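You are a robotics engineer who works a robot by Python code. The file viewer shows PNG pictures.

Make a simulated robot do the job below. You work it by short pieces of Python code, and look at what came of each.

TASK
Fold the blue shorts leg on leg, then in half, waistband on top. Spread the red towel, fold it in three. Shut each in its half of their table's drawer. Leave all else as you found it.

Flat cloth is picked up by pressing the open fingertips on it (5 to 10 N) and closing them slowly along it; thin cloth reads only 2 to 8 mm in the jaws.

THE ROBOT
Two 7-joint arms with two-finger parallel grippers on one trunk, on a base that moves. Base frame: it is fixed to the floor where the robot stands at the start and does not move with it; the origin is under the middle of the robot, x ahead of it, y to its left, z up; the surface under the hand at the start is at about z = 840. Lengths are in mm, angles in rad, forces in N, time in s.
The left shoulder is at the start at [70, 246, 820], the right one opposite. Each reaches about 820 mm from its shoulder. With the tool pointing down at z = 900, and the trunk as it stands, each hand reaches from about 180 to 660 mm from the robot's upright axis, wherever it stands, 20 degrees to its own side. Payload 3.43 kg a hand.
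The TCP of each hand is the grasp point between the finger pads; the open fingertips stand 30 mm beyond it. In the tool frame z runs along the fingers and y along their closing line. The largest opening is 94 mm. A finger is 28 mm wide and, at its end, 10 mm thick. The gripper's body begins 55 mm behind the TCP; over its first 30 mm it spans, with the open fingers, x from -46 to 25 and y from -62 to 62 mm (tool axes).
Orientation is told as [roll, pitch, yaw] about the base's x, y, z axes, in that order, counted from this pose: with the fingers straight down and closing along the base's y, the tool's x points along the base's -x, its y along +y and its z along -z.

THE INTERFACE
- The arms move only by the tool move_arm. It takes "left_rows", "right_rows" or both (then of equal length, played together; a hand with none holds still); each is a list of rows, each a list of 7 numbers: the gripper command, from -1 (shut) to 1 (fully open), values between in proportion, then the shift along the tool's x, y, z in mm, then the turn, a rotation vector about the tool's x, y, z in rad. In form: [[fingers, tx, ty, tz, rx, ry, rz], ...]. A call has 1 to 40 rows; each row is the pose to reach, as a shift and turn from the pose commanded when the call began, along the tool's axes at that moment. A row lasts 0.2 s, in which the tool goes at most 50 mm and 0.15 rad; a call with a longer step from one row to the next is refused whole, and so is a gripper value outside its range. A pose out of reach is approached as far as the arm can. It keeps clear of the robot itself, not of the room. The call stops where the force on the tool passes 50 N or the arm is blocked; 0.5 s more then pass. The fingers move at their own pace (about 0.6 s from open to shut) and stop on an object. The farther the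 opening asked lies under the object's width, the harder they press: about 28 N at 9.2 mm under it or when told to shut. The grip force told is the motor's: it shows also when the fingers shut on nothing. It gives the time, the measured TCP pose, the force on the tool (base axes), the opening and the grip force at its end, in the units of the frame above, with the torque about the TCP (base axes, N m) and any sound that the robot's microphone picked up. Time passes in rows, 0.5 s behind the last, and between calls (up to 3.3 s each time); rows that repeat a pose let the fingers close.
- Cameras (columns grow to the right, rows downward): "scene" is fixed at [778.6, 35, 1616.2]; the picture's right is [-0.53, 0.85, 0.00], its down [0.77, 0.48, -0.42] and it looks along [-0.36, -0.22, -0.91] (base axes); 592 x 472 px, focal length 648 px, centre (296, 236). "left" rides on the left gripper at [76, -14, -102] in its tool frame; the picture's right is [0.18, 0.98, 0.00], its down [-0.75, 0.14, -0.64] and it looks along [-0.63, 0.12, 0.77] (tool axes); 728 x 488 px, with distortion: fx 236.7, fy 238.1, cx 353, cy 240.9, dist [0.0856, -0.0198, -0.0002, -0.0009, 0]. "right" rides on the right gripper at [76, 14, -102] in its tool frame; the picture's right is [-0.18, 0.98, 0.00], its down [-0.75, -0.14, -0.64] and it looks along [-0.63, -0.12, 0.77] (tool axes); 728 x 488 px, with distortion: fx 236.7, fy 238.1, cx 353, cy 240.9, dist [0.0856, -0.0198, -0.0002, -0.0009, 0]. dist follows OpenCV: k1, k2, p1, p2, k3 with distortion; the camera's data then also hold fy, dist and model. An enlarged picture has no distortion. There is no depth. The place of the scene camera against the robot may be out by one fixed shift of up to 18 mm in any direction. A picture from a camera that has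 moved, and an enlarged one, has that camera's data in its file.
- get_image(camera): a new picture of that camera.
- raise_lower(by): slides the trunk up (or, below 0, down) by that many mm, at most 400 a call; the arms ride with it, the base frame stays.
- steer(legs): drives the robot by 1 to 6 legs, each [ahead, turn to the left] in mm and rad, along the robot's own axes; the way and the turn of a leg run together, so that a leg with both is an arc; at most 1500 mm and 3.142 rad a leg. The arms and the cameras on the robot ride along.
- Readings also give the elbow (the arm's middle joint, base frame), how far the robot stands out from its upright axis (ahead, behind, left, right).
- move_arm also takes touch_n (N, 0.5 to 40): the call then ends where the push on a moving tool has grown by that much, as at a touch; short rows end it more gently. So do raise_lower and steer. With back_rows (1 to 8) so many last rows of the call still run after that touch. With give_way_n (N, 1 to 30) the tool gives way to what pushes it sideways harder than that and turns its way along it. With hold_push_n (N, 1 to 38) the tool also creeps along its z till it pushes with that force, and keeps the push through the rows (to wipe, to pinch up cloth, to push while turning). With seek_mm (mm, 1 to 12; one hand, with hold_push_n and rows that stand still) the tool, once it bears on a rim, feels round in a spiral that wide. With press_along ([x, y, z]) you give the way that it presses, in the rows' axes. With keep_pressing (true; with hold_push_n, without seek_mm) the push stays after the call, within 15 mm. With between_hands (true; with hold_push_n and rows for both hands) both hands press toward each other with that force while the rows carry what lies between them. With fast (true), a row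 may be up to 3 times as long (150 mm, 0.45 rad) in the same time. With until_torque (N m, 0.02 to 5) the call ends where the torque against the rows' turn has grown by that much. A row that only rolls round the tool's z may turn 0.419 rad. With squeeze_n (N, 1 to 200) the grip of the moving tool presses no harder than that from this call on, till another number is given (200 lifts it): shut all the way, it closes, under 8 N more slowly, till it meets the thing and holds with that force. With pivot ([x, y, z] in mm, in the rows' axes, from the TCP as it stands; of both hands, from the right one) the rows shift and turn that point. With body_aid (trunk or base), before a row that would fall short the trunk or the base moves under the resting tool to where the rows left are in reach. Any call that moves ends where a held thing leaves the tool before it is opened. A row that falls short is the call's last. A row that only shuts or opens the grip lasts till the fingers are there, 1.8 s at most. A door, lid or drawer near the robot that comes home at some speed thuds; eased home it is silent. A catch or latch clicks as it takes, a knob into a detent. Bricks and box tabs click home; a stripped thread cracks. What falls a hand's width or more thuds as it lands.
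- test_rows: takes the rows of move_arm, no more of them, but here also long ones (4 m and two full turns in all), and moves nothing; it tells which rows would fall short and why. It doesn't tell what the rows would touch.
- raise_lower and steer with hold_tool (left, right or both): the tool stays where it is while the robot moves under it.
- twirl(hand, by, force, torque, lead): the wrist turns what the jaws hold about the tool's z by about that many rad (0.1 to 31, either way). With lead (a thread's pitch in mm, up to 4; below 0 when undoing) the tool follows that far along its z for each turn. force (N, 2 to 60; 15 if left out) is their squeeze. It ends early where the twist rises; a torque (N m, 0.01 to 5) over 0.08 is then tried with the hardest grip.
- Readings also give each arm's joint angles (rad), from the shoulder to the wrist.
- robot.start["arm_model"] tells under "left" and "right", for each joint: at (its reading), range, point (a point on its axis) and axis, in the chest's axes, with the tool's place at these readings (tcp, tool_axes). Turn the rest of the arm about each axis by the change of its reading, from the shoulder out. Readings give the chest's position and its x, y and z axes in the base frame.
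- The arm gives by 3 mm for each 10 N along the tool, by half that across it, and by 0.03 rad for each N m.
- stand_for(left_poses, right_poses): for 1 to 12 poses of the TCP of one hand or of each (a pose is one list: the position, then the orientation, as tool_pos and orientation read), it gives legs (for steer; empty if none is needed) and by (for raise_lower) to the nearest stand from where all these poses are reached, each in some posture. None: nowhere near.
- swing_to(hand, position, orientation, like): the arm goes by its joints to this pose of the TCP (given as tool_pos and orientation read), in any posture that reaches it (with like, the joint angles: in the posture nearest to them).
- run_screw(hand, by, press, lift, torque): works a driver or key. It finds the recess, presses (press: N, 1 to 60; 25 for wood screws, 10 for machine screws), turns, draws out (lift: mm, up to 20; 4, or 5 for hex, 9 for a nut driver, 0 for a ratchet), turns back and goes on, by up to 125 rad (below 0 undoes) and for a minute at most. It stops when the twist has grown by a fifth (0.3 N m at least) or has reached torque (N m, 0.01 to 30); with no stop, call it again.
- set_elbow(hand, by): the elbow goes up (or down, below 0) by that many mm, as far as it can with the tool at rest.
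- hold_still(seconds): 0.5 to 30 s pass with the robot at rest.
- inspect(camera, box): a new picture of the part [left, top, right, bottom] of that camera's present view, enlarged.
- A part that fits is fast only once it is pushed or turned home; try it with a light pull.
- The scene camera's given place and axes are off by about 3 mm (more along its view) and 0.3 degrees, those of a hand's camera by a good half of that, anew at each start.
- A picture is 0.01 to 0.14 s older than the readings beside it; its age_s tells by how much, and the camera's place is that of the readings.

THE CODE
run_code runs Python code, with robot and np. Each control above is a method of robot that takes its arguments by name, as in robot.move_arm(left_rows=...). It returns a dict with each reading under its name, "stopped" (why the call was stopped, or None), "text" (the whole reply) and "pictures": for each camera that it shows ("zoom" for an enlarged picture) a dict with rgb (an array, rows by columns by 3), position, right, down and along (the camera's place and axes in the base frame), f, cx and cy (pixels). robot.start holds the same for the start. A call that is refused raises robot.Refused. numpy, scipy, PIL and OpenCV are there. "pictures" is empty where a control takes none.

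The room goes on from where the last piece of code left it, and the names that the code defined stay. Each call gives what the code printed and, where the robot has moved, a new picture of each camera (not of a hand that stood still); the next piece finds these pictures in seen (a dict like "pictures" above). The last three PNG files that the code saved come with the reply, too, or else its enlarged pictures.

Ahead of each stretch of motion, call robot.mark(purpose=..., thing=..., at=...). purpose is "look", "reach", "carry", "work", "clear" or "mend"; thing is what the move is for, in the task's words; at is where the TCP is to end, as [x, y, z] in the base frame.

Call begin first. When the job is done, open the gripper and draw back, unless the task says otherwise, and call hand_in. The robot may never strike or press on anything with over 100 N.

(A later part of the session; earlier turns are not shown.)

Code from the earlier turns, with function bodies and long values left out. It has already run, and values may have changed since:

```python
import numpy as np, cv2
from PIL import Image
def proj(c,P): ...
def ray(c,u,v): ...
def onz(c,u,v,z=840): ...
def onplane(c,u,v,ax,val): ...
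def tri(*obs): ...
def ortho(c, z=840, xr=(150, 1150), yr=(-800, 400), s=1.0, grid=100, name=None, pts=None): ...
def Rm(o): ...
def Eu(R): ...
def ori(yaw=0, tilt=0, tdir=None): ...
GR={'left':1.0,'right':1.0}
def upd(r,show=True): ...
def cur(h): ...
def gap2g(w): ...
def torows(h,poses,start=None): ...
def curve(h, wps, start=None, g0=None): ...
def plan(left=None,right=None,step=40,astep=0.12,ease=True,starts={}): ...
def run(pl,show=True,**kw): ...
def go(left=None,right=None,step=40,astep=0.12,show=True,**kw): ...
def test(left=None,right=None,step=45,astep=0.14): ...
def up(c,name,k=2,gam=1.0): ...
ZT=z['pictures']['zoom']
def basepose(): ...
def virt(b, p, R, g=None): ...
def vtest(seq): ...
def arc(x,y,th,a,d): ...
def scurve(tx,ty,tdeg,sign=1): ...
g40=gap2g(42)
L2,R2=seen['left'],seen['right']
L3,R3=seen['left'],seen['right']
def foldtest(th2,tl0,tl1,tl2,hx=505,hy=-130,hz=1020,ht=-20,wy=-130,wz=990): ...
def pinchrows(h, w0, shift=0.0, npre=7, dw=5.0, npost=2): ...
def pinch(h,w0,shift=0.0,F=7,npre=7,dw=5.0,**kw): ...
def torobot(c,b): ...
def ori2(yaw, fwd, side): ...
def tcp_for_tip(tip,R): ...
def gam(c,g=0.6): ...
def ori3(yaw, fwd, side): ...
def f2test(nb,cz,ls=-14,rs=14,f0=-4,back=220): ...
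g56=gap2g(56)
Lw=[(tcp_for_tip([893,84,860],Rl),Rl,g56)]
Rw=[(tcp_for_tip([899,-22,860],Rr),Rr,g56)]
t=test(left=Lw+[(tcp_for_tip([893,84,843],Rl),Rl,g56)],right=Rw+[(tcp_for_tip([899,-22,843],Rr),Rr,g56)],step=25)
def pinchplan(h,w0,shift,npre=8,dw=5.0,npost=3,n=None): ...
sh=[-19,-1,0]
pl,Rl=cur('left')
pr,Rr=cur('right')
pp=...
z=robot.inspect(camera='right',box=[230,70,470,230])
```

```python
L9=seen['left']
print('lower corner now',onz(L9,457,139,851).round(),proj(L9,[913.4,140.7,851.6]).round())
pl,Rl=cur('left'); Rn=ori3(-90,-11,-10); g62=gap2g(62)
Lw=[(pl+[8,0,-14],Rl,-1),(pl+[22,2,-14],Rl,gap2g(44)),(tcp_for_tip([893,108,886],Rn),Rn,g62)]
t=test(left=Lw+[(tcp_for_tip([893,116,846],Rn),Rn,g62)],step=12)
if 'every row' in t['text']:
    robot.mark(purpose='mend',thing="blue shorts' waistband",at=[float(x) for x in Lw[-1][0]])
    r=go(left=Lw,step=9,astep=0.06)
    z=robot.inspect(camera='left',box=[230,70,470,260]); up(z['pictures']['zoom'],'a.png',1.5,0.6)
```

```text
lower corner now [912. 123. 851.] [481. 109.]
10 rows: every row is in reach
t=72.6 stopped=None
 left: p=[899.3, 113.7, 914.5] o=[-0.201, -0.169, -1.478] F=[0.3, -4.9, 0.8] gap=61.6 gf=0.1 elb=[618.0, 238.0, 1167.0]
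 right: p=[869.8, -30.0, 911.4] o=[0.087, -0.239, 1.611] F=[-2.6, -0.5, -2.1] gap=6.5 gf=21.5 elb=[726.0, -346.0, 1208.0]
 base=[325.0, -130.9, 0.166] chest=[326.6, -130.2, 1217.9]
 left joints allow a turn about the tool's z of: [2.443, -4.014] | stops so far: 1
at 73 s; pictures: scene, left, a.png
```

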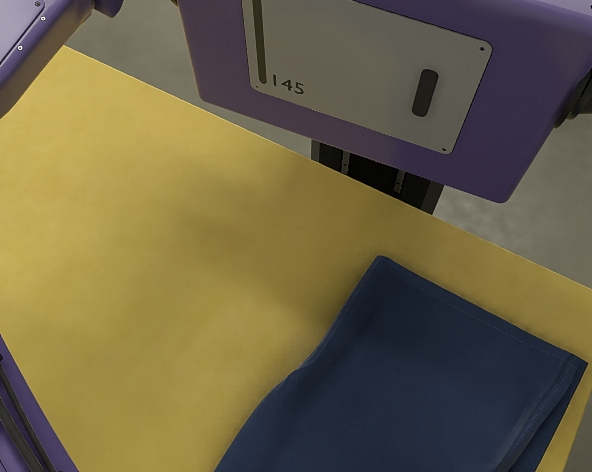

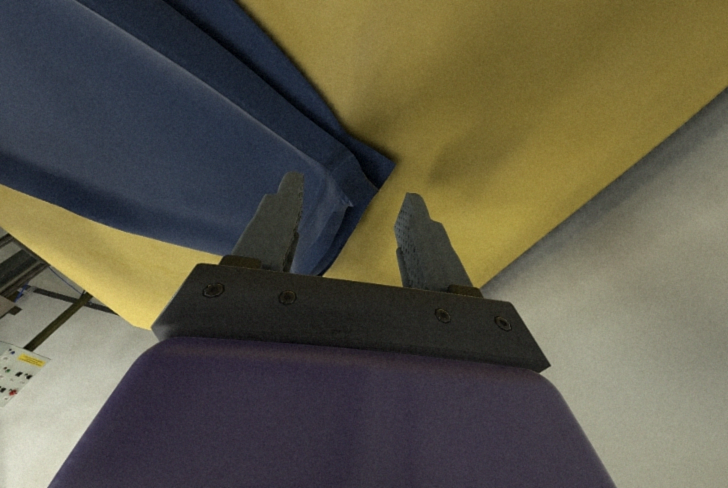

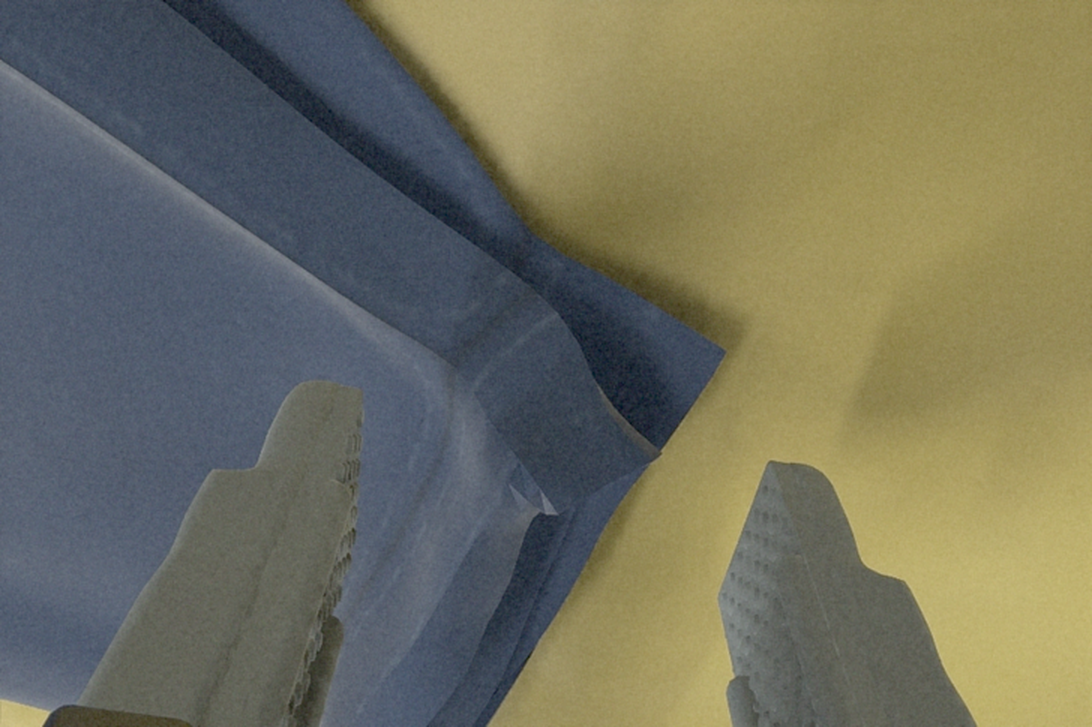

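```python
L10=seen['left']
print('lower',tri((L10,395,163),(L9,457,139)),onz(L10,395,163,850).round(),'edge',onz(L10,345,243,846).round(),onz(L10,325,272,846).round())
print('upper',onz(L10,380,190,862).round(),onz(L10,380,190,870).round(),onz(L10,352,207,875).round())
print(L10['position'])
ortho(gam(z['pictures']['zoom']),z=850,xr=(820,950),yr=(0,180),s=5,grid=20,name='a.png')
```

```text
lower (array([912.5, 121.8, 849.4]), [0.0, 0.0]) [912. 122. 850.] edge [898.  19. 846.] [886. -45. 846.]
upper [909. 106. 862.] [908. 112. 870.] [894.  94. 875.]
[ 897.1  206.6 1003.3]
at 73 s; pictures: a.png
```

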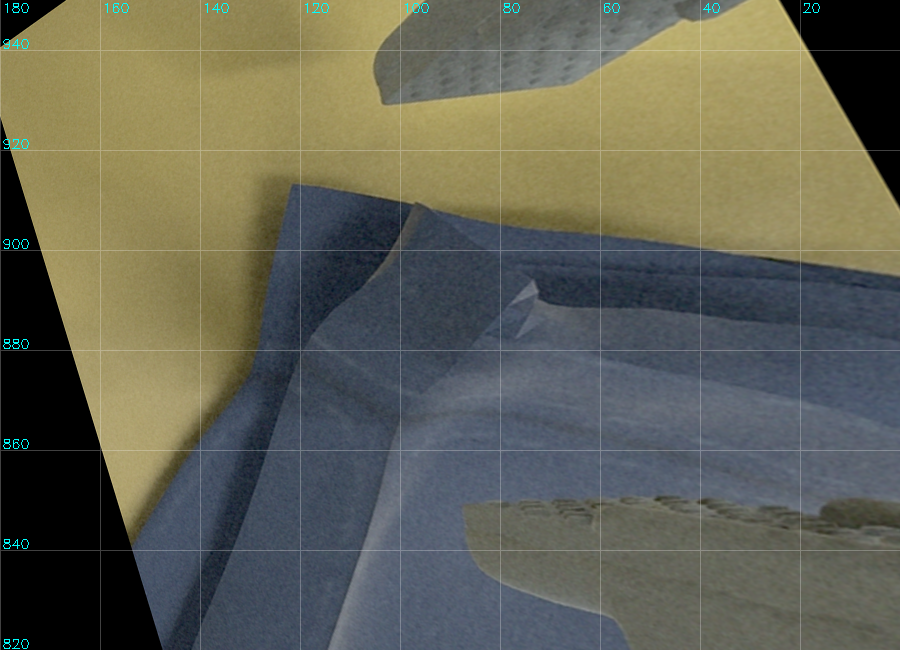

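```python
robot.mark(purpose='mend',thing="blue shorts' waistband",at=[872,105,878])
r=go(left=[(tcp_for_tip([888,100,858],Rn),Rn,g62)],step=12)
p,R=cur('left'); d=R.T@[0,0,-1.]
r=upd(robot.move_arm(left_rows=pinchplan('left',62,[-21,-1,0],npre=8,npost=4),hold_push_n=8,press_along=[float(x) for x in d])); GR['left']=-1.0
z=robot.inspect(camera='left',box=[250,90,470,240]); up(z['pictures']['zoom'],'a.png',1.4,0.6)
```

```text
t=74.2 stopped=None
 left: p=[893.0, 104.8, 886.8] o=[-0.194, -0.166, -1.48] F=[-0.6, -4.1, 1.5] gap=61.6 gf=0.1 elb=[616.0, 236.0, 1156.0]
 right: p=[869.8, -30.0, 911.4] o=[0.087, -0.239, 1.611] F=[-2.2, -0.5, -2.0] gap=6.5 gf=22.0 elb=[726.0, -346.0, 1208.0]
 base=[325.0, -130.9, 0.166] chest=[326.6, -130.2, 1217.9]
 left joints allow a turn about the tool's z of: [2.443, -4.189] | stops so far: 1
t=79.1 stopped=None
 left: p=[872.7, 103.8, 876.3] o=[-0.194, -0.168, -1.482] F=[1.4, -5.5, 8.7] gap=9.7 gf=26.8 elb=[607.0, 256.0, 1156.0]
 right: p=[869.3, -30.2, 911.6] o=[0.087, -0.241, 1.611] F=[-2.9, 0.0, -2.4] gap=6.3 gf=22.3 elb=[726.0, -346.0, 1208.0]
 base=[325.0, -130.9, 0.166] chest=[326.0, -130.7, 1217.9]
 left joints allow a turn about the tool's z of: [2.443, -4.363] | stops so far: 1
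at 79 s; pictures: scene, left, a.png
```

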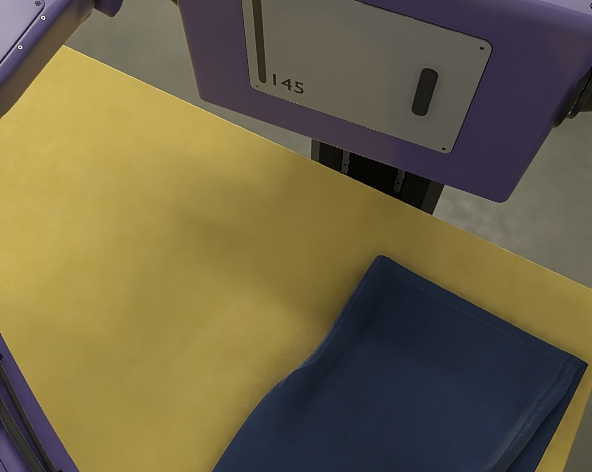

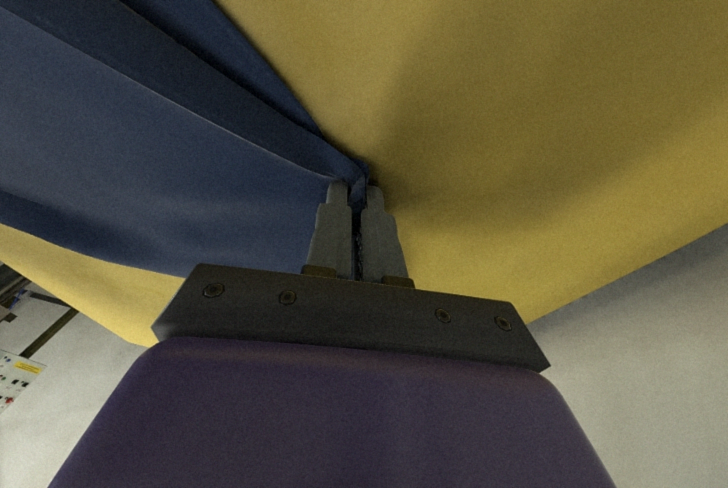

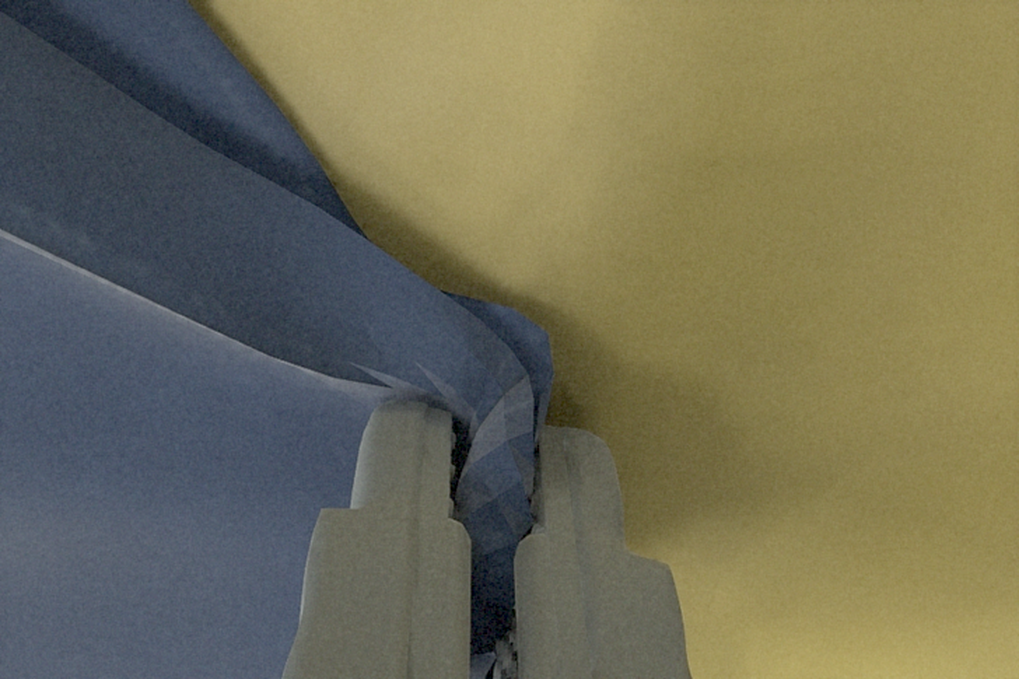

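```python
def LR(x,z,f,yl,yr,ls=-12,rs=14):
    Rl,Rr=ori3(-90,f,ls),ori3(90,f,rs); return (tcp_for_tip([x,yl,z],Rl),Rl,-1),(tcp_for_tip([x+6,yr,z],Rr),Rr,-1)
a=LR(850,895,-4,106,-20); b_=LR(795,965,5,118,-16)
Lw=[a[0],b_[0]];Rw=[a[1],b_[1]]
t=test(left=Lw,right=Rw,step=20)
if 'every row' in t['text']:
    robot.mark(purpose='work',thing="blue shorts",at=[float(x) for x in b_[0][0]])
    r=go(left=Lw,right=Rw,step=20)
    z=robot.inspect(camera='left',box=[130,20,530,290]); up(z['pictures']['zoom'],'a.png',1.4,0.6)
```

```text
9 rows: every row is in reach
t=81.5 stopped=None
 left: p=[790.5, 122.2, 991.4] o=[0.087, -0.215, -1.527] F=[-0.2, -11.9, 0.2] gap=8.6 gf=24.6 elb=[511.0, 370.0, 1213.0]
 right: p=[799.4, -21.8, 994.4] o=[-0.087, -0.25, 1.649] F=[-3.3, 7.7, -1.5] gap=6.3 gf=21.9 elb=[718.0, -380.0, 1288.0]
 base=[325.0, -130.9, 0.166] chest=[326.8, -130.3, 1216.9]
 left joints allow a turn about the tool's z of: [2.793, -4.887] | right joints allow a turn about the tool's z of: [3.84, -3.316] | stops so far: 1
at 81 s; pictures: scene, right, left, a.png
```

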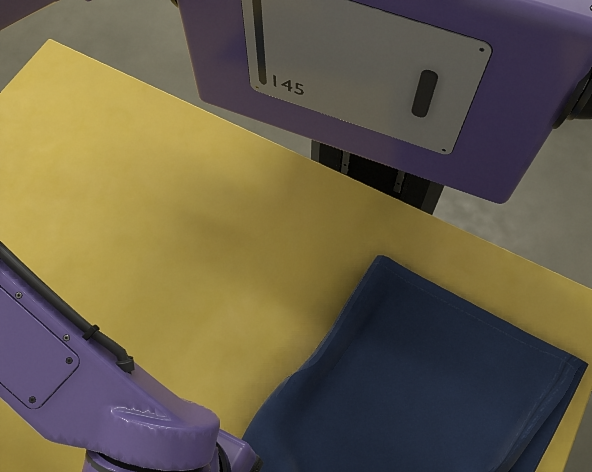

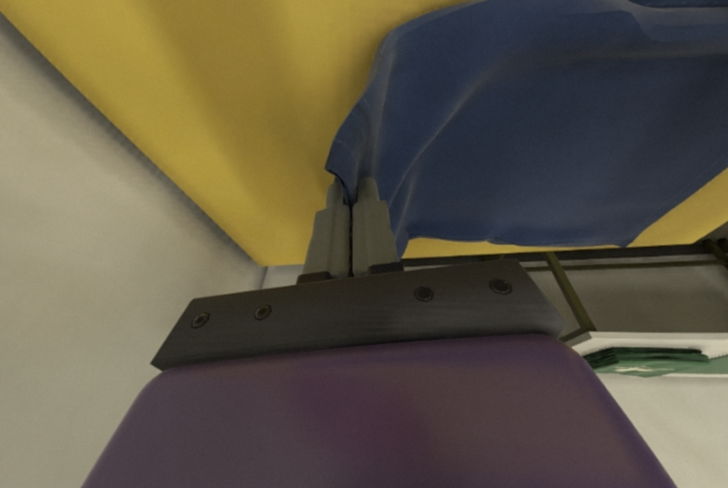

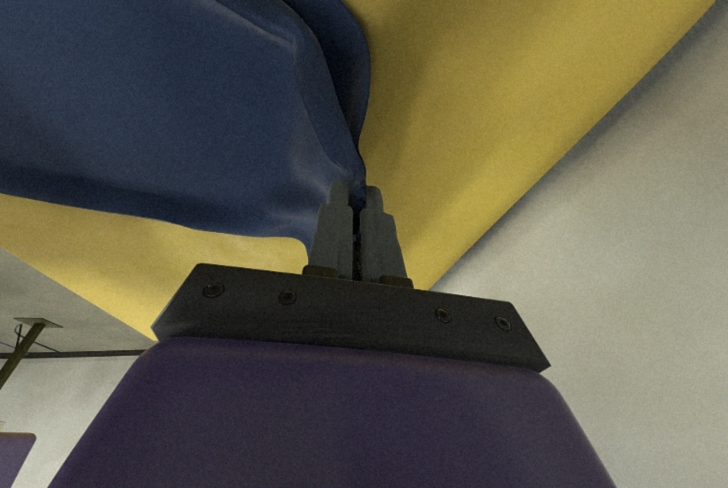

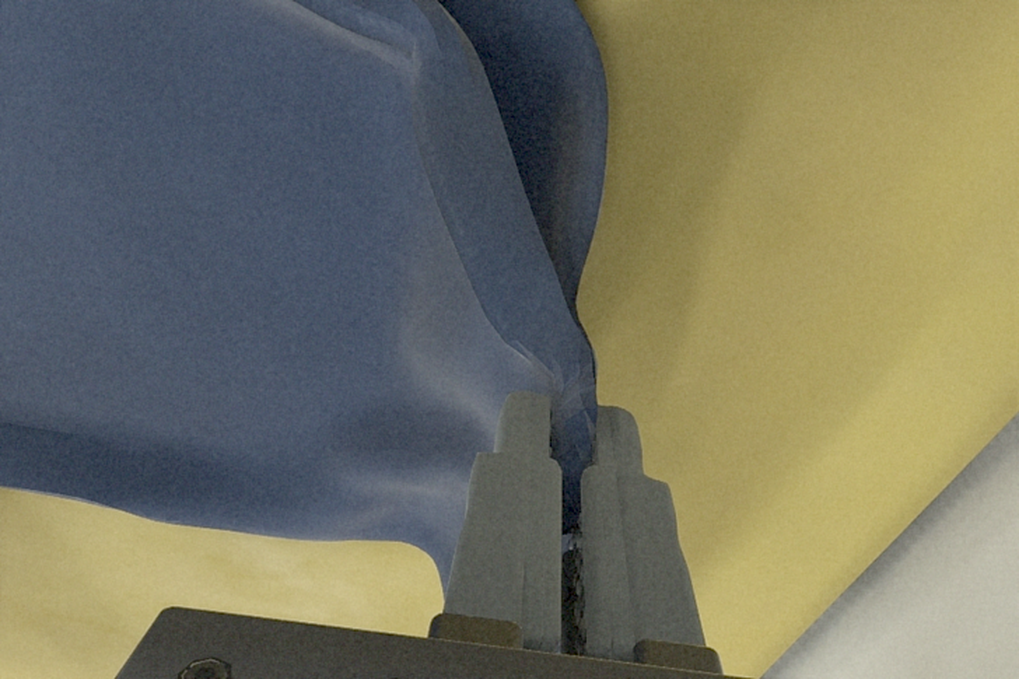

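```python
robot.mark(purpose='work',thing="blue shorts",at=[565,85,1000])
c_=LR(772,972,8,116,-9)
r=go(left=[c_[0]],right=[c_[1]],step=20)
r=upd(robot.steer(legs=[[-210,0]]))
```

```text
t=82.4 stopped=None
 left: p=[768.6, 123.7, 1000.6] o=[0.147, -0.204, -1.539] F=[-0.8, -5.8, 0.8] gap=8.6 gf=24.2 elb=[489.0, 382.0, 1217.0]
 right: p=[774.5, -17.8, 1000.5] o=[-0.138, -0.234, 1.661] F=[-2.8, 1.7, -2.3] gap=6.3 gf=21.7 elb=[714.0, -376.0, 1301.0]
 base=[325.0, -130.9, 0.166] chest=[326.8, -130.1, 1216.8]
 left joints allow a turn about the tool's z of: [2.793, -3.316] | right joints allow a turn about the tool's z of: [3.665, -3.316] | stops so far: 1
t=84.8 stopped=None
 left: p=[559.0, 89.9, 1000.1] o=[0.145, -0.204, -1.538] F=[-0.4, -5.9, 1.2] gap=8.6 gf=24.9 elb=[278.0, 348.0, 1217.0]
 right: p=[565.5, -51.9, 999.7] o=[-0.143, -0.239, 1.663] F=[-2.7, 2.6, -1.1] gap=6.3 gf=21.3 elb=[504.0, -411.0, 1301.0]
 base=[117.0, -164.2, 0.163] chest=[117.8, -164.7, 1216.8]
 stops so far: 1
at 85 s; pictures: scene, right, left
```

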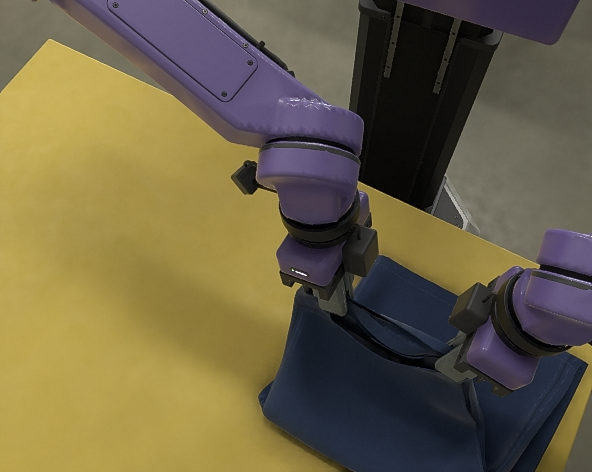

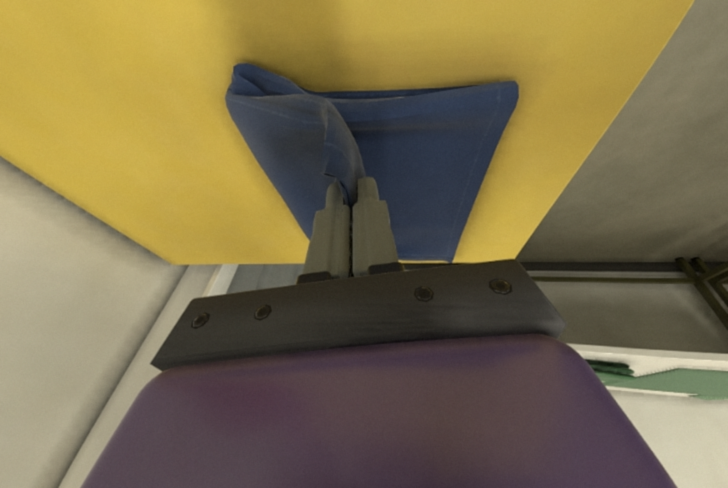

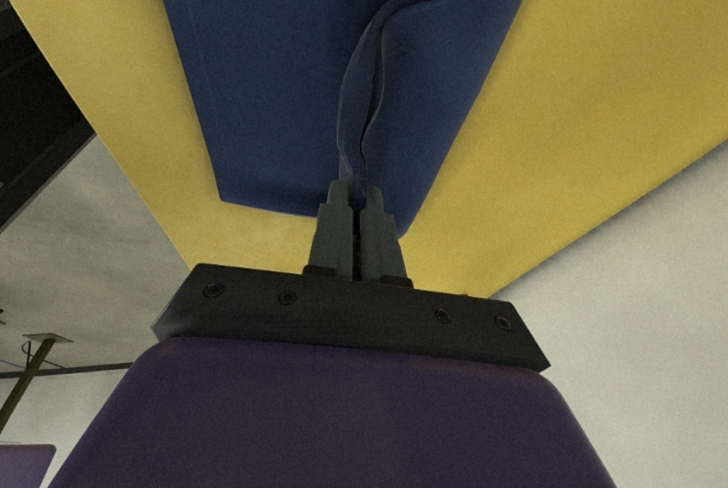

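```python
R11,L11=seen['right'],seen['left']
print('inner hem',tri((R11,517,83),(L11,219,201)),'outer hem',onz(R11,452,262,848).round(),'fold',tri((R11,226,98),(seen['scene'],265,417)))
a=LR(520,935,20,97,-28); b_=LR(484,874,33,98,-28)
Lw=[a[0],b_[0]];Rw=[a[1],b_[1]]
t=test(left=Lw,right=Rw,step=18)
if 'every row' in t['text']:
    robot.mark(purpose='work',thing="blue shorts",at=[float(x) for x in b_[0][0]])
    r=go(left=Lw,right=Rw,step=18)
```

```text
inner hem (array([445.7, -47.1, 853.1]), [3.8, 3.8]) outer hem [438. 238. 848.] fold (array([690.4, -61.4, 863.9]), [0.2, 0.2])
9 rows: every row is in reach
t=87.1 stopped=None
 left: p=[466.8, 102.5, 899.0] o=[0.586, -0.176, -1.623] F=[-1.5, -3.3, 2.7] gap=8.6 gf=24.2 elb=[169.0, 377.0, 1185.0]
 right: p=[473.9, -36.0, 899.5] o=[-0.592, -0.204, 1.765] F=[-1.4, 0.4, -1.3] gap=6.1 gf=21.4 elb=[495.0, -305.0, 1281.0]
 base=[117.0, -164.2, 0.163] chest=[116.6, -165.2, 1217.6]
 left joints allow a turn about the tool's z of: [2.967, -3.142] | right joints allow a turn about the tool's z of: [2.967, -1.571] | stops so far: 1
at 87 s; pictures: scene, right, left
```

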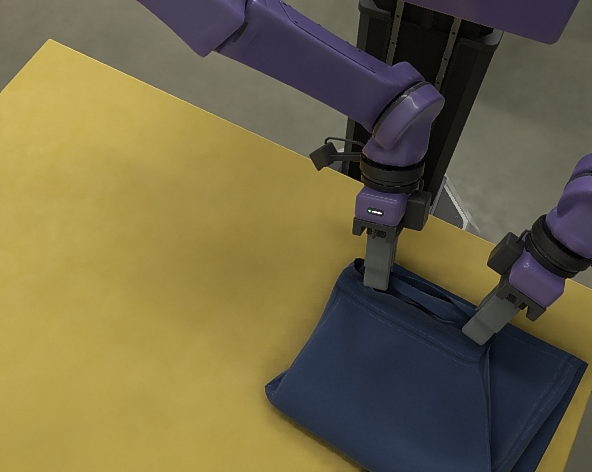

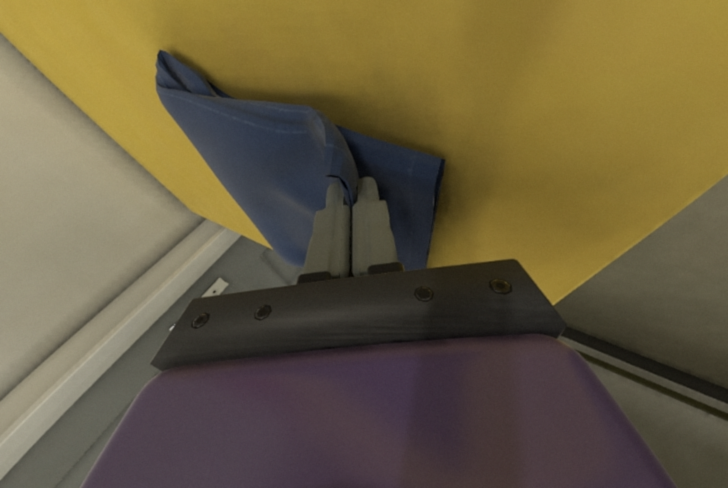

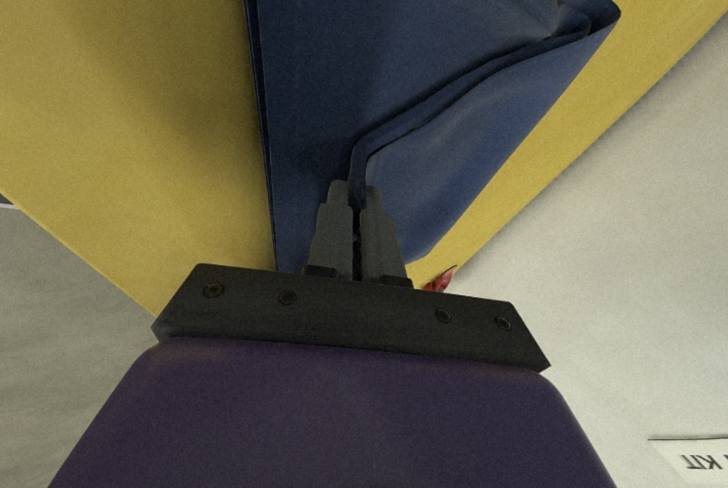

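```python
z=robot.inspect(camera='scene',box=[320,230,540,405]); ZS=z['pictures']['zoom']; up(ZS,'a.png',1.8,0.6)
ortho(gam(seen['scene']),z=865,xr=(380,760),yr=(-140,280),s=2.4,grid=50,name='b.png')
```

```text
at 87 s; pictures: a.png, b.png
```

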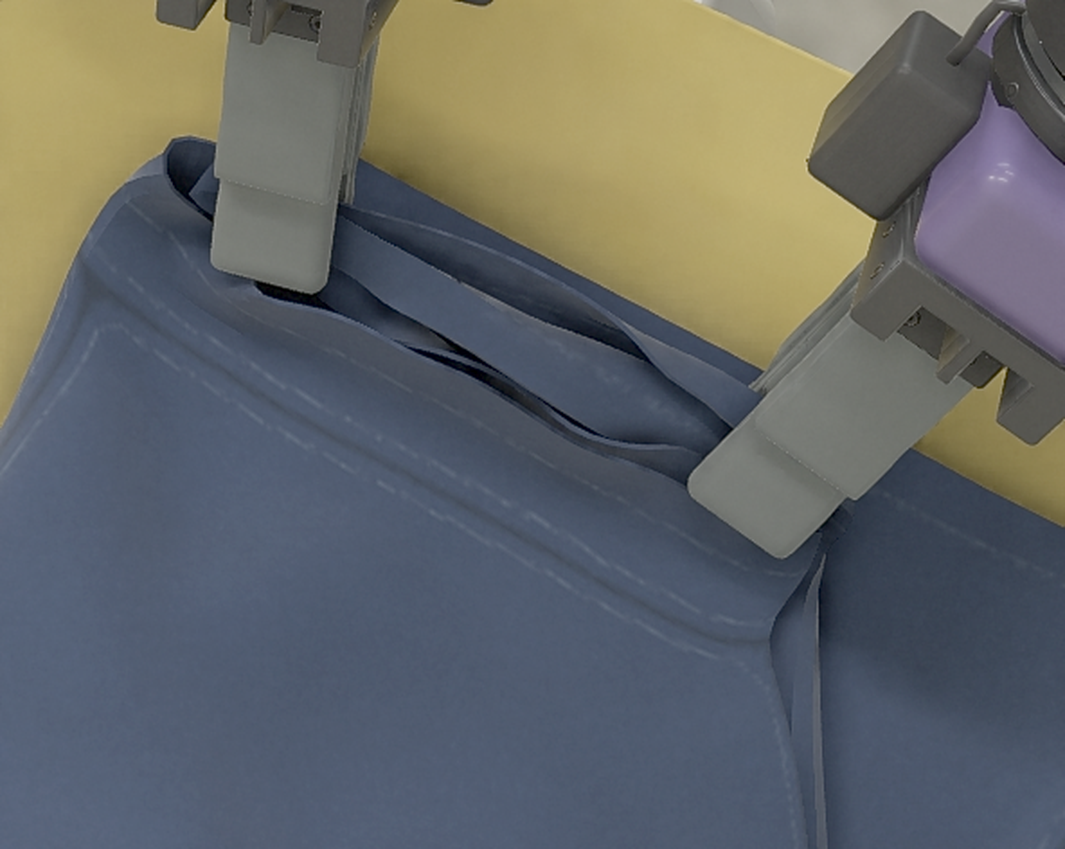

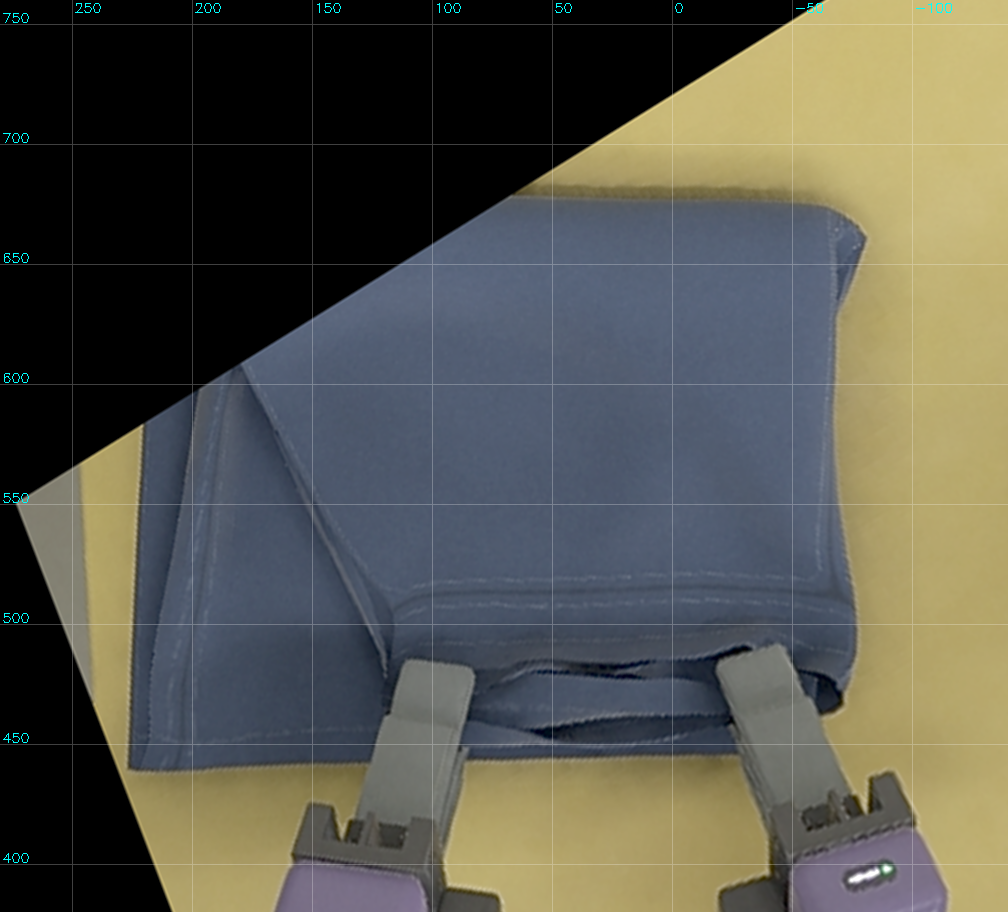

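```python
a=LR(477,874,35,98,-28); b_=LR(470,874,37,98,-28)
def mod(p,dp,g): return (p[0]+np.array(dp),p[1],g)
P={}
for i,h in enumerate(('left','right')):
    P[h]=[a[i],b_[i],b_[i],mod(b_[i],[0,0,2],gap2g(20)),mod(b_[i],[-2,0,6],gap2g(36)),mod(b_[i],[-8,0,12],gap2g(40)),mod(b_[i],[-20,0,24],gap2g(40)),mod(b_[i],[-32,0,44],gap2g(40)),mod(b_[i],[-38,0,70],gap2g(40)),mod(b_[i],[-38,0,95],gap2g(40))]
t=robot.test_rows(**{h+'_rows':torows(h,P[h]) for h in P});print(t['text'])
if 'every row' in t['text']:
    robot.mark(purpose='clear',thing="blue shorts",at=[float(x) for x in P['left'][-1][0]])
    r=run(P)
    z=robot.inspect(camera='scene',box=[250,200,592,472]); ZS=z['pictures']['zoom']; up(ZS,'a.png',1.8,0.6)
```

```text
left hand would fall short: row 6, 7, 8, 9, 10 (row 6: joint 4 at its end (1 is at the shoulder); short by 5.0 mm and 0.0 rad; the last pose is in reach with the trunk moved by -300.0 mm; with body_aid the robot looks for a place from which the rows are in reach)
at 87 s; pictures: scene
```

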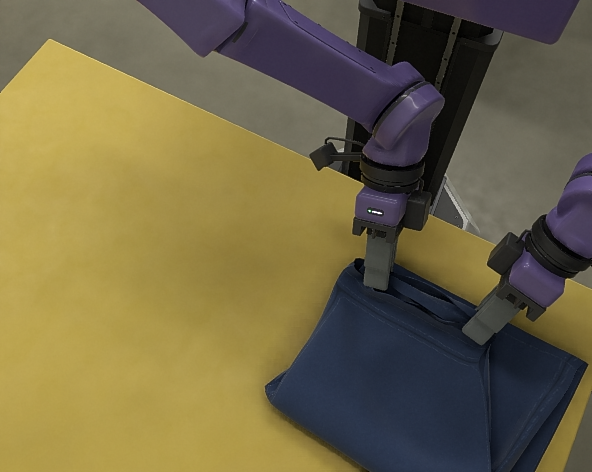

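```python
seqs=[(477,874,33,-1),(470,874,33,-1),(470,874,33,-1),(469,876,32,gap2g(20)),(467,879,30,gap2g(36)),(461,885,27,gap2g(40)),(451,896,21,gap2g(40)),(443,915,14,gap2g(40)),(440,940,8,gap2g(40)),(442,965,3,gap2g(40))]
P={'left':[],'right':[]}
for x,zz,f,g in seqs:
    a=LR(x,zz,f,98+max(0,zz-885)*0.35,-28-max(0,zz-885)*0.35)
    P['left'].append((a[0][0],a[0][1],g));P['right'].append((a[1][0],a[1][1],g))
t=robot.test_rows(**{h+'_rows':torows(h,P[h]) for h in P});print(t['text'])
if 'every row' in t['text']:
    robot.mark(purpose='clear',thing="blue shorts",at=[float(x) for x in P['left'][-1][0]])
    r=run(P)
    z=robot.inspect(camera='scene',box=[250,200,592,472]); ZS=z['pictures']['zoom']; up(ZS,'a.png',1.8,0.6)
```

```text
every row is in reach
t=90.4 stopped=None
 left: p=[441.0, 132.6, 994.3] o=[0.054, -0.206, -1.525] F=[-0.7, -3.8, 1.3] gap=39.9 gf=0.1 elb=[168.0, 379.0, 1214.0]
 right: p=[447.4, -64.4, 993.2] o=[-0.052, -0.246, 1.649] F=[-2.5, 0.1, -1.5] gap=40.1 gf=0.1 elb=[498.0, -410.0, 1319.0]
 base=[117.0, -164.2, 0.163] chest=[116.5, -164.9, 1217.0]
 left joints allow a turn about the tool's z of: [2.618, -3.316] | right joints allow a turn about the tool's z of: [3.665, -3.665] | stops so far: 1
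at 90 s; pictures: scene, right, left, a.png
```

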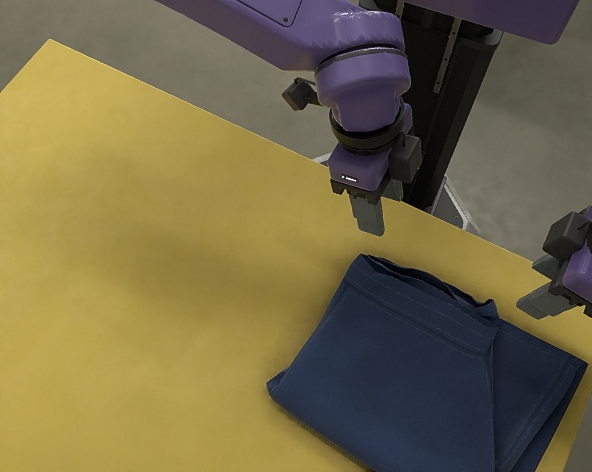

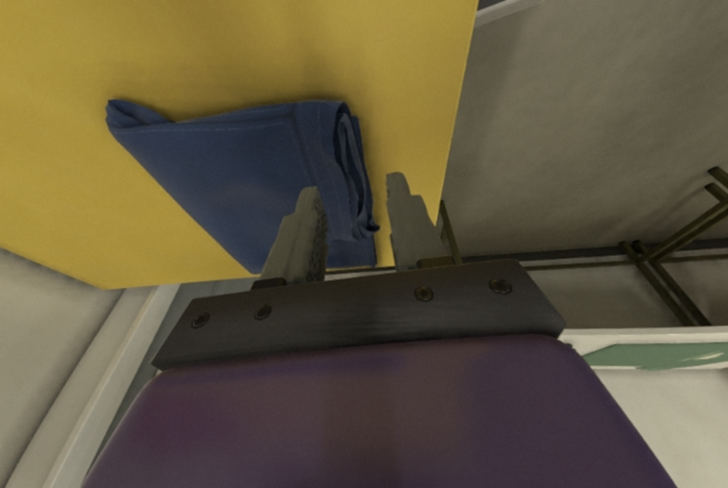

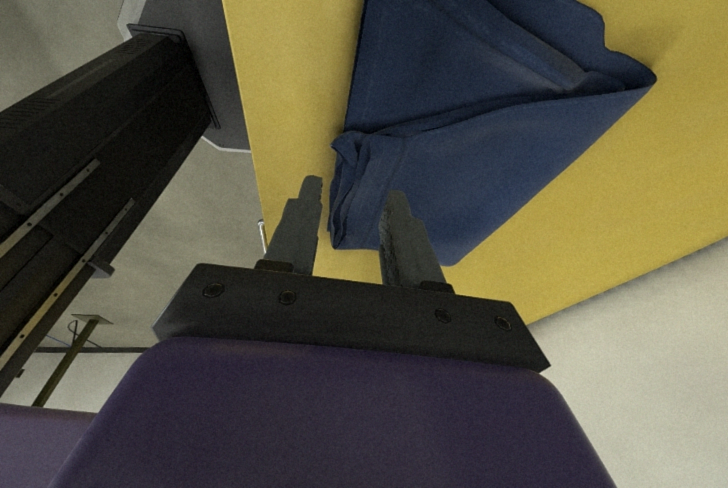

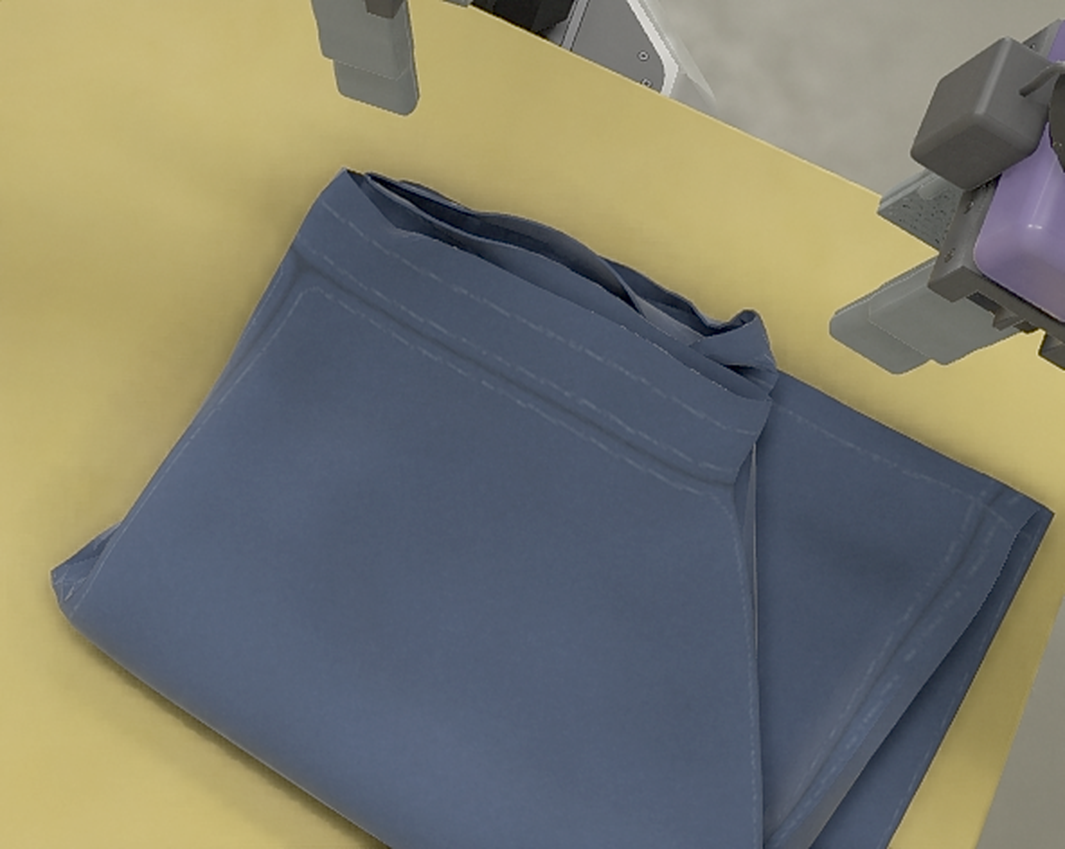

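```python
def crop(c,box,k,g=0.7):
    im=Image.fromarray(gam(c,g)['rgb']).crop(box); return im.resize((int(im.width*k),int(im.height*k)),Image.LANCZOS)
crop(R3,(0,0,360,240),3.4).save('a.png')
crop(L2,(0,310,180,420),6).save('b.png')
ortho(gam(ZT,0.8),z=860,xr=(720,1100),yr=(-680,-260),s=2.6,grid=50,name='c.png')
```

```text
at 90 s; pictures: a.png, b.png, c.png
```

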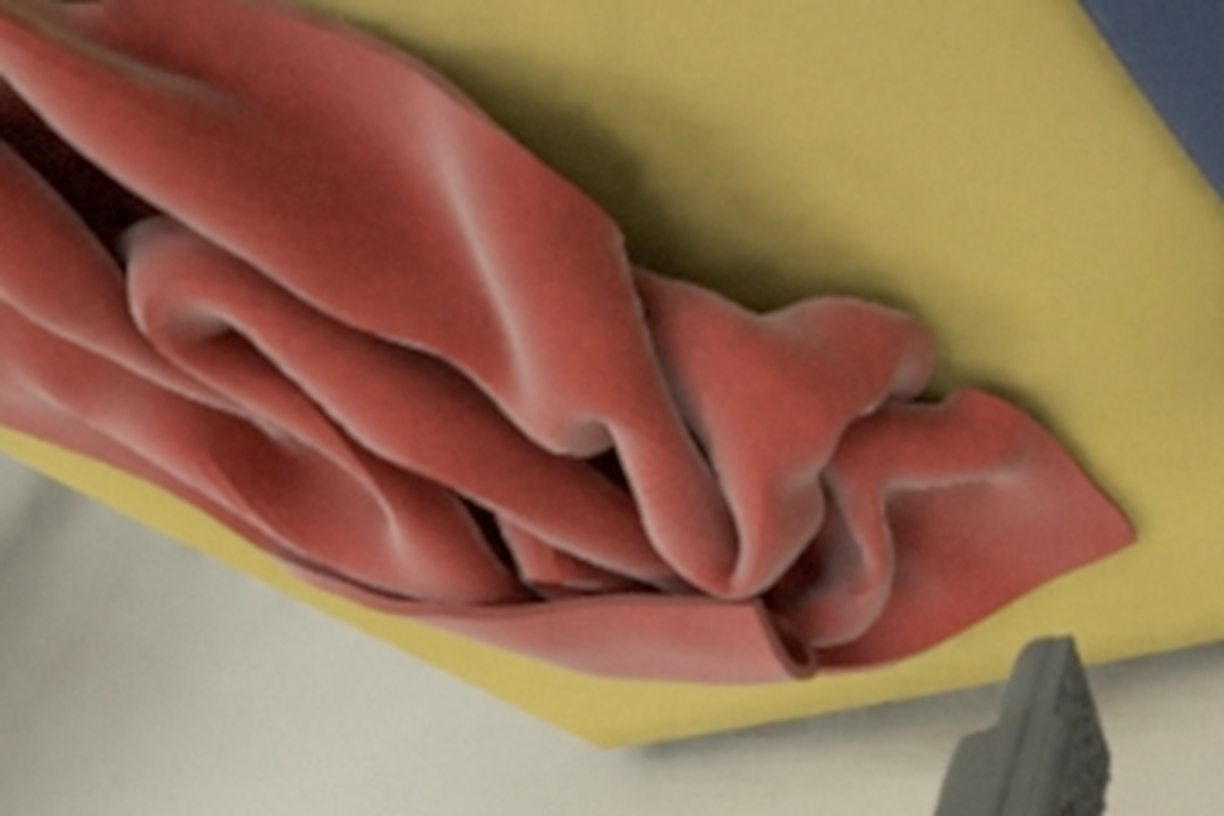

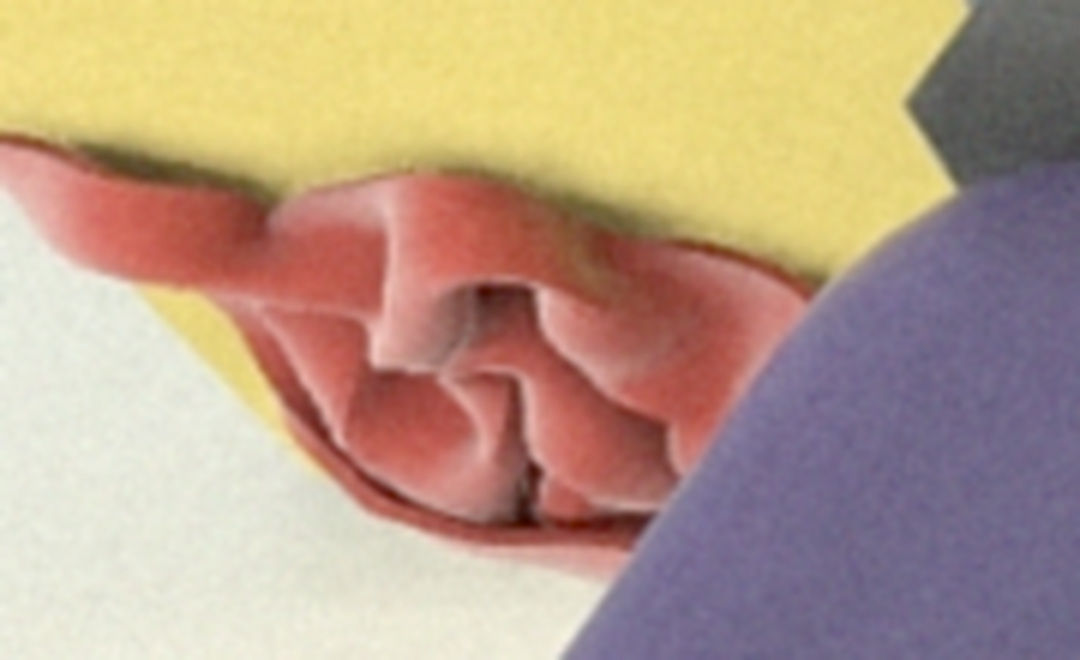

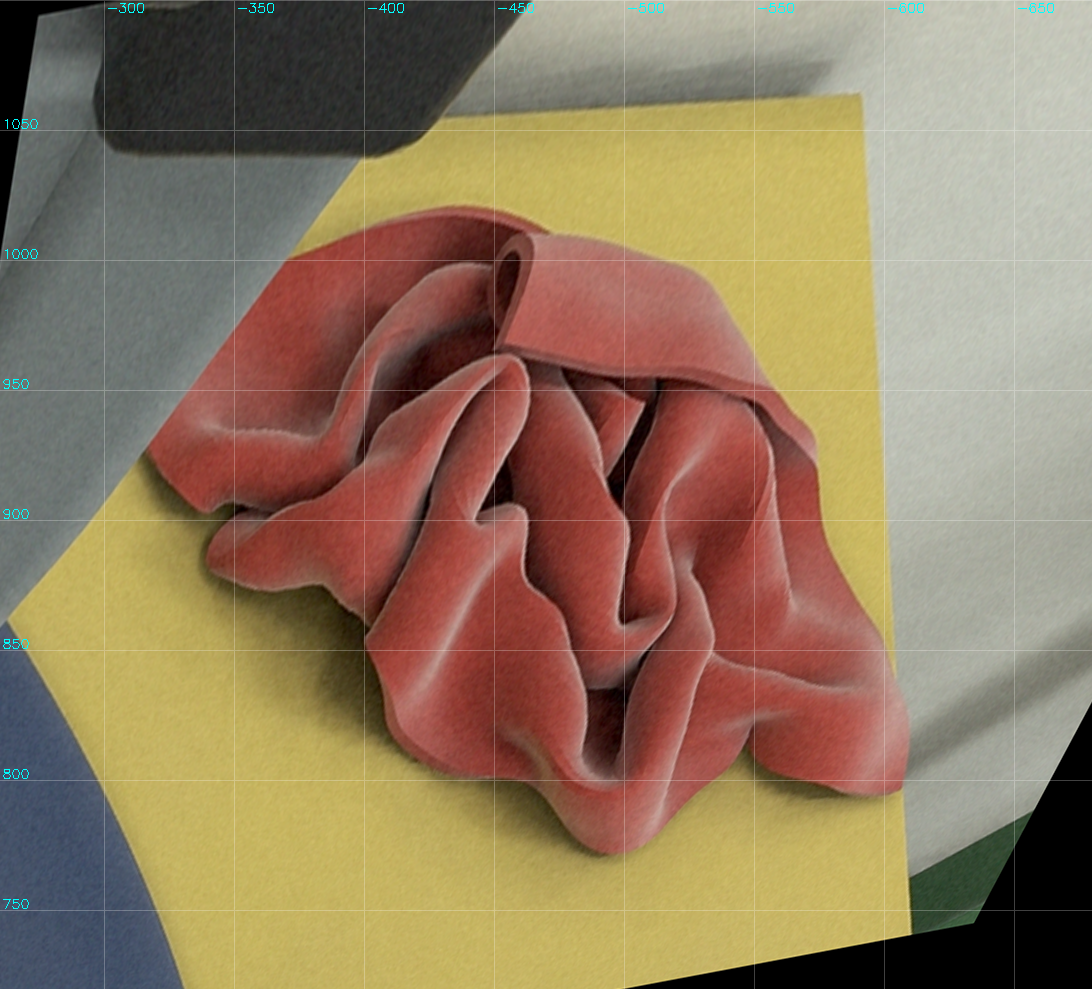

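```python
b2=(300,-295,-15)
legs=scurve(*b2); print(legs)
# clearance of the base to the right front leg along the way
b=basepose(); s=(b[0],b[1],np.radians(b[2])); dmin=1e9
for a,d in legs:
    for f in np.linspace(0,1,20):
        q=arc(*s,a*f,d*f); dmin=min(dmin,np.hypot(q[0]-405,q[1]+598))
    s=arc(*s,a,d)
print('least distance to leg',dmin)
lw=virt(b2,[810,-360,1080],ori(-15,18),g40); rw=virt(b2,[720,-575,1060],ori(-15,15),g40)
print(lw[0],rw[0])
t=test(left=[lw],right=[rw])
if 'every row' in t['text']:
    robot.mark(purpose='reach',thing="red towel",at=[720,-575,1060])
    r=go(left=[lw],right=[rw],step=45,astep=0.14)
    if not r['stopped']: r=upd(robot.steer(legs=legs))
```

```text
[[119.63207747850882, -1.3481344225227259], [119.63207747850882, 0.9196573819282796]]
least distance to leg 320.6774079975077
[ 607.40237213  -12.12611141 1080.        ] [ 614.86790094 -245.08375967 1060.        ]
14 rows: every row is in reach
t=94.4 stopped=None
 left: p=[606.9, -12.5, 1080.5] o=[-0.005, -0.312, 0.168] F=[-0.6, 0.0, 0.8] gap=42.2 gf=0.0 elb=[369.0, 261.0, 1287.0]
 right: p=[613.3, -245.8, 1060.6] o=[0.002, -0.265, 0.166] F=[-0.1, -0.7, -0.9] gap=41.0 gf=0.2 elb=[429.0, -531.0, 1377.1]
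 base=[117.0, -164.2, 0.163] chest=[116.5, -165.3, 1218.0]
 left joints allow a turn about the tool's z of: [5.061, -2.443] | right joints allow a turn about the tool's z of: [2.967, -4.712] | stops so far: 1
t=101.2 stopped=None
 left: p=[800.2, -390.6, 1080.8] o=[-0.003, -0.311, -0.312] F=[-0.3, -0.4, 0.5] gap=42.2 gf=0.0 elb=[716.0, -39.0, 1288.0]
 right: p=[698.7, -599.7, 1061.2] o=[0.002, -0.267, -0.314] F=[0.3, -0.7, -0.7] gap=41.0 gf=0.0 elb=[403.0, -769.0, 1375.0]
 base=[295.4, -301.8, -0.31] chest=[294.9, -299.9, 1216.6]
 stops so far: 1
at 101 s; pictures: scene, right, left
```

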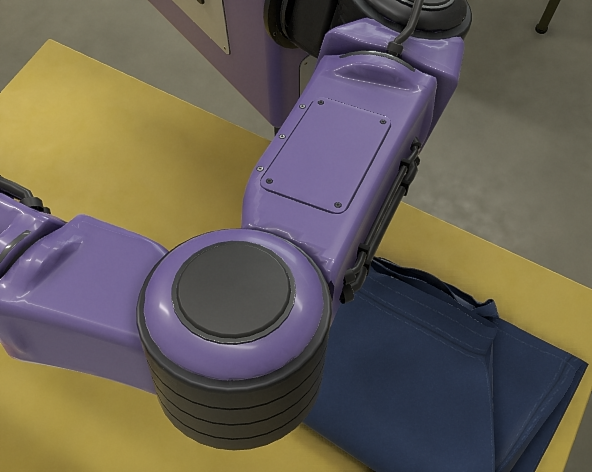

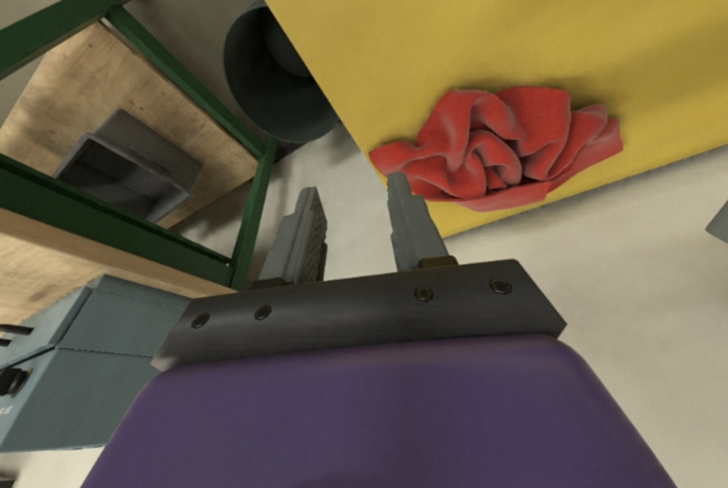

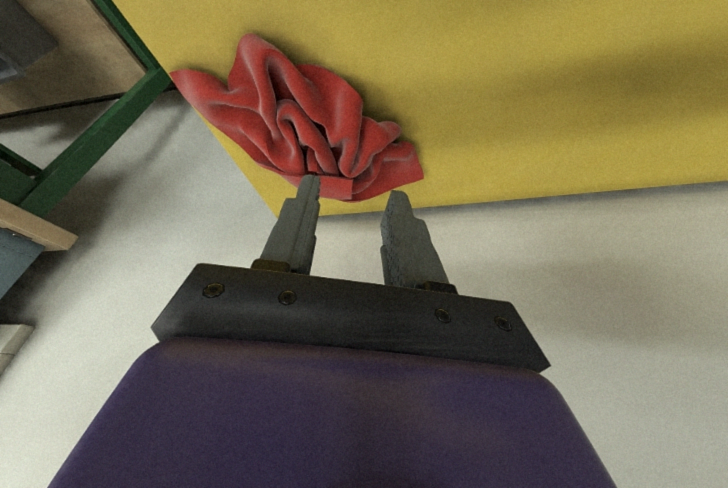

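```python
L12,R12=seen['left'],seen['right']
z=robot.inspect(camera='left',box=[160,25,440,213]); ZL=z['pictures']['zoom']; up(ZL,'a.png',2,0.75)
z=robot.inspect(camera='right',box=[355,55,640,246]); ZR=z['pictures']['zoom']; up(ZR,'b.png',2,0.75)
print(ZL['rgb'].shape,ZR['rgb'].shape,basepose())
```

```text
(485, 728, 3) (485, 728, 3) [ 294.9        -299.9         -17.91493247 1216.6       ]
at 101 s; pictures: a.png, b.png
```

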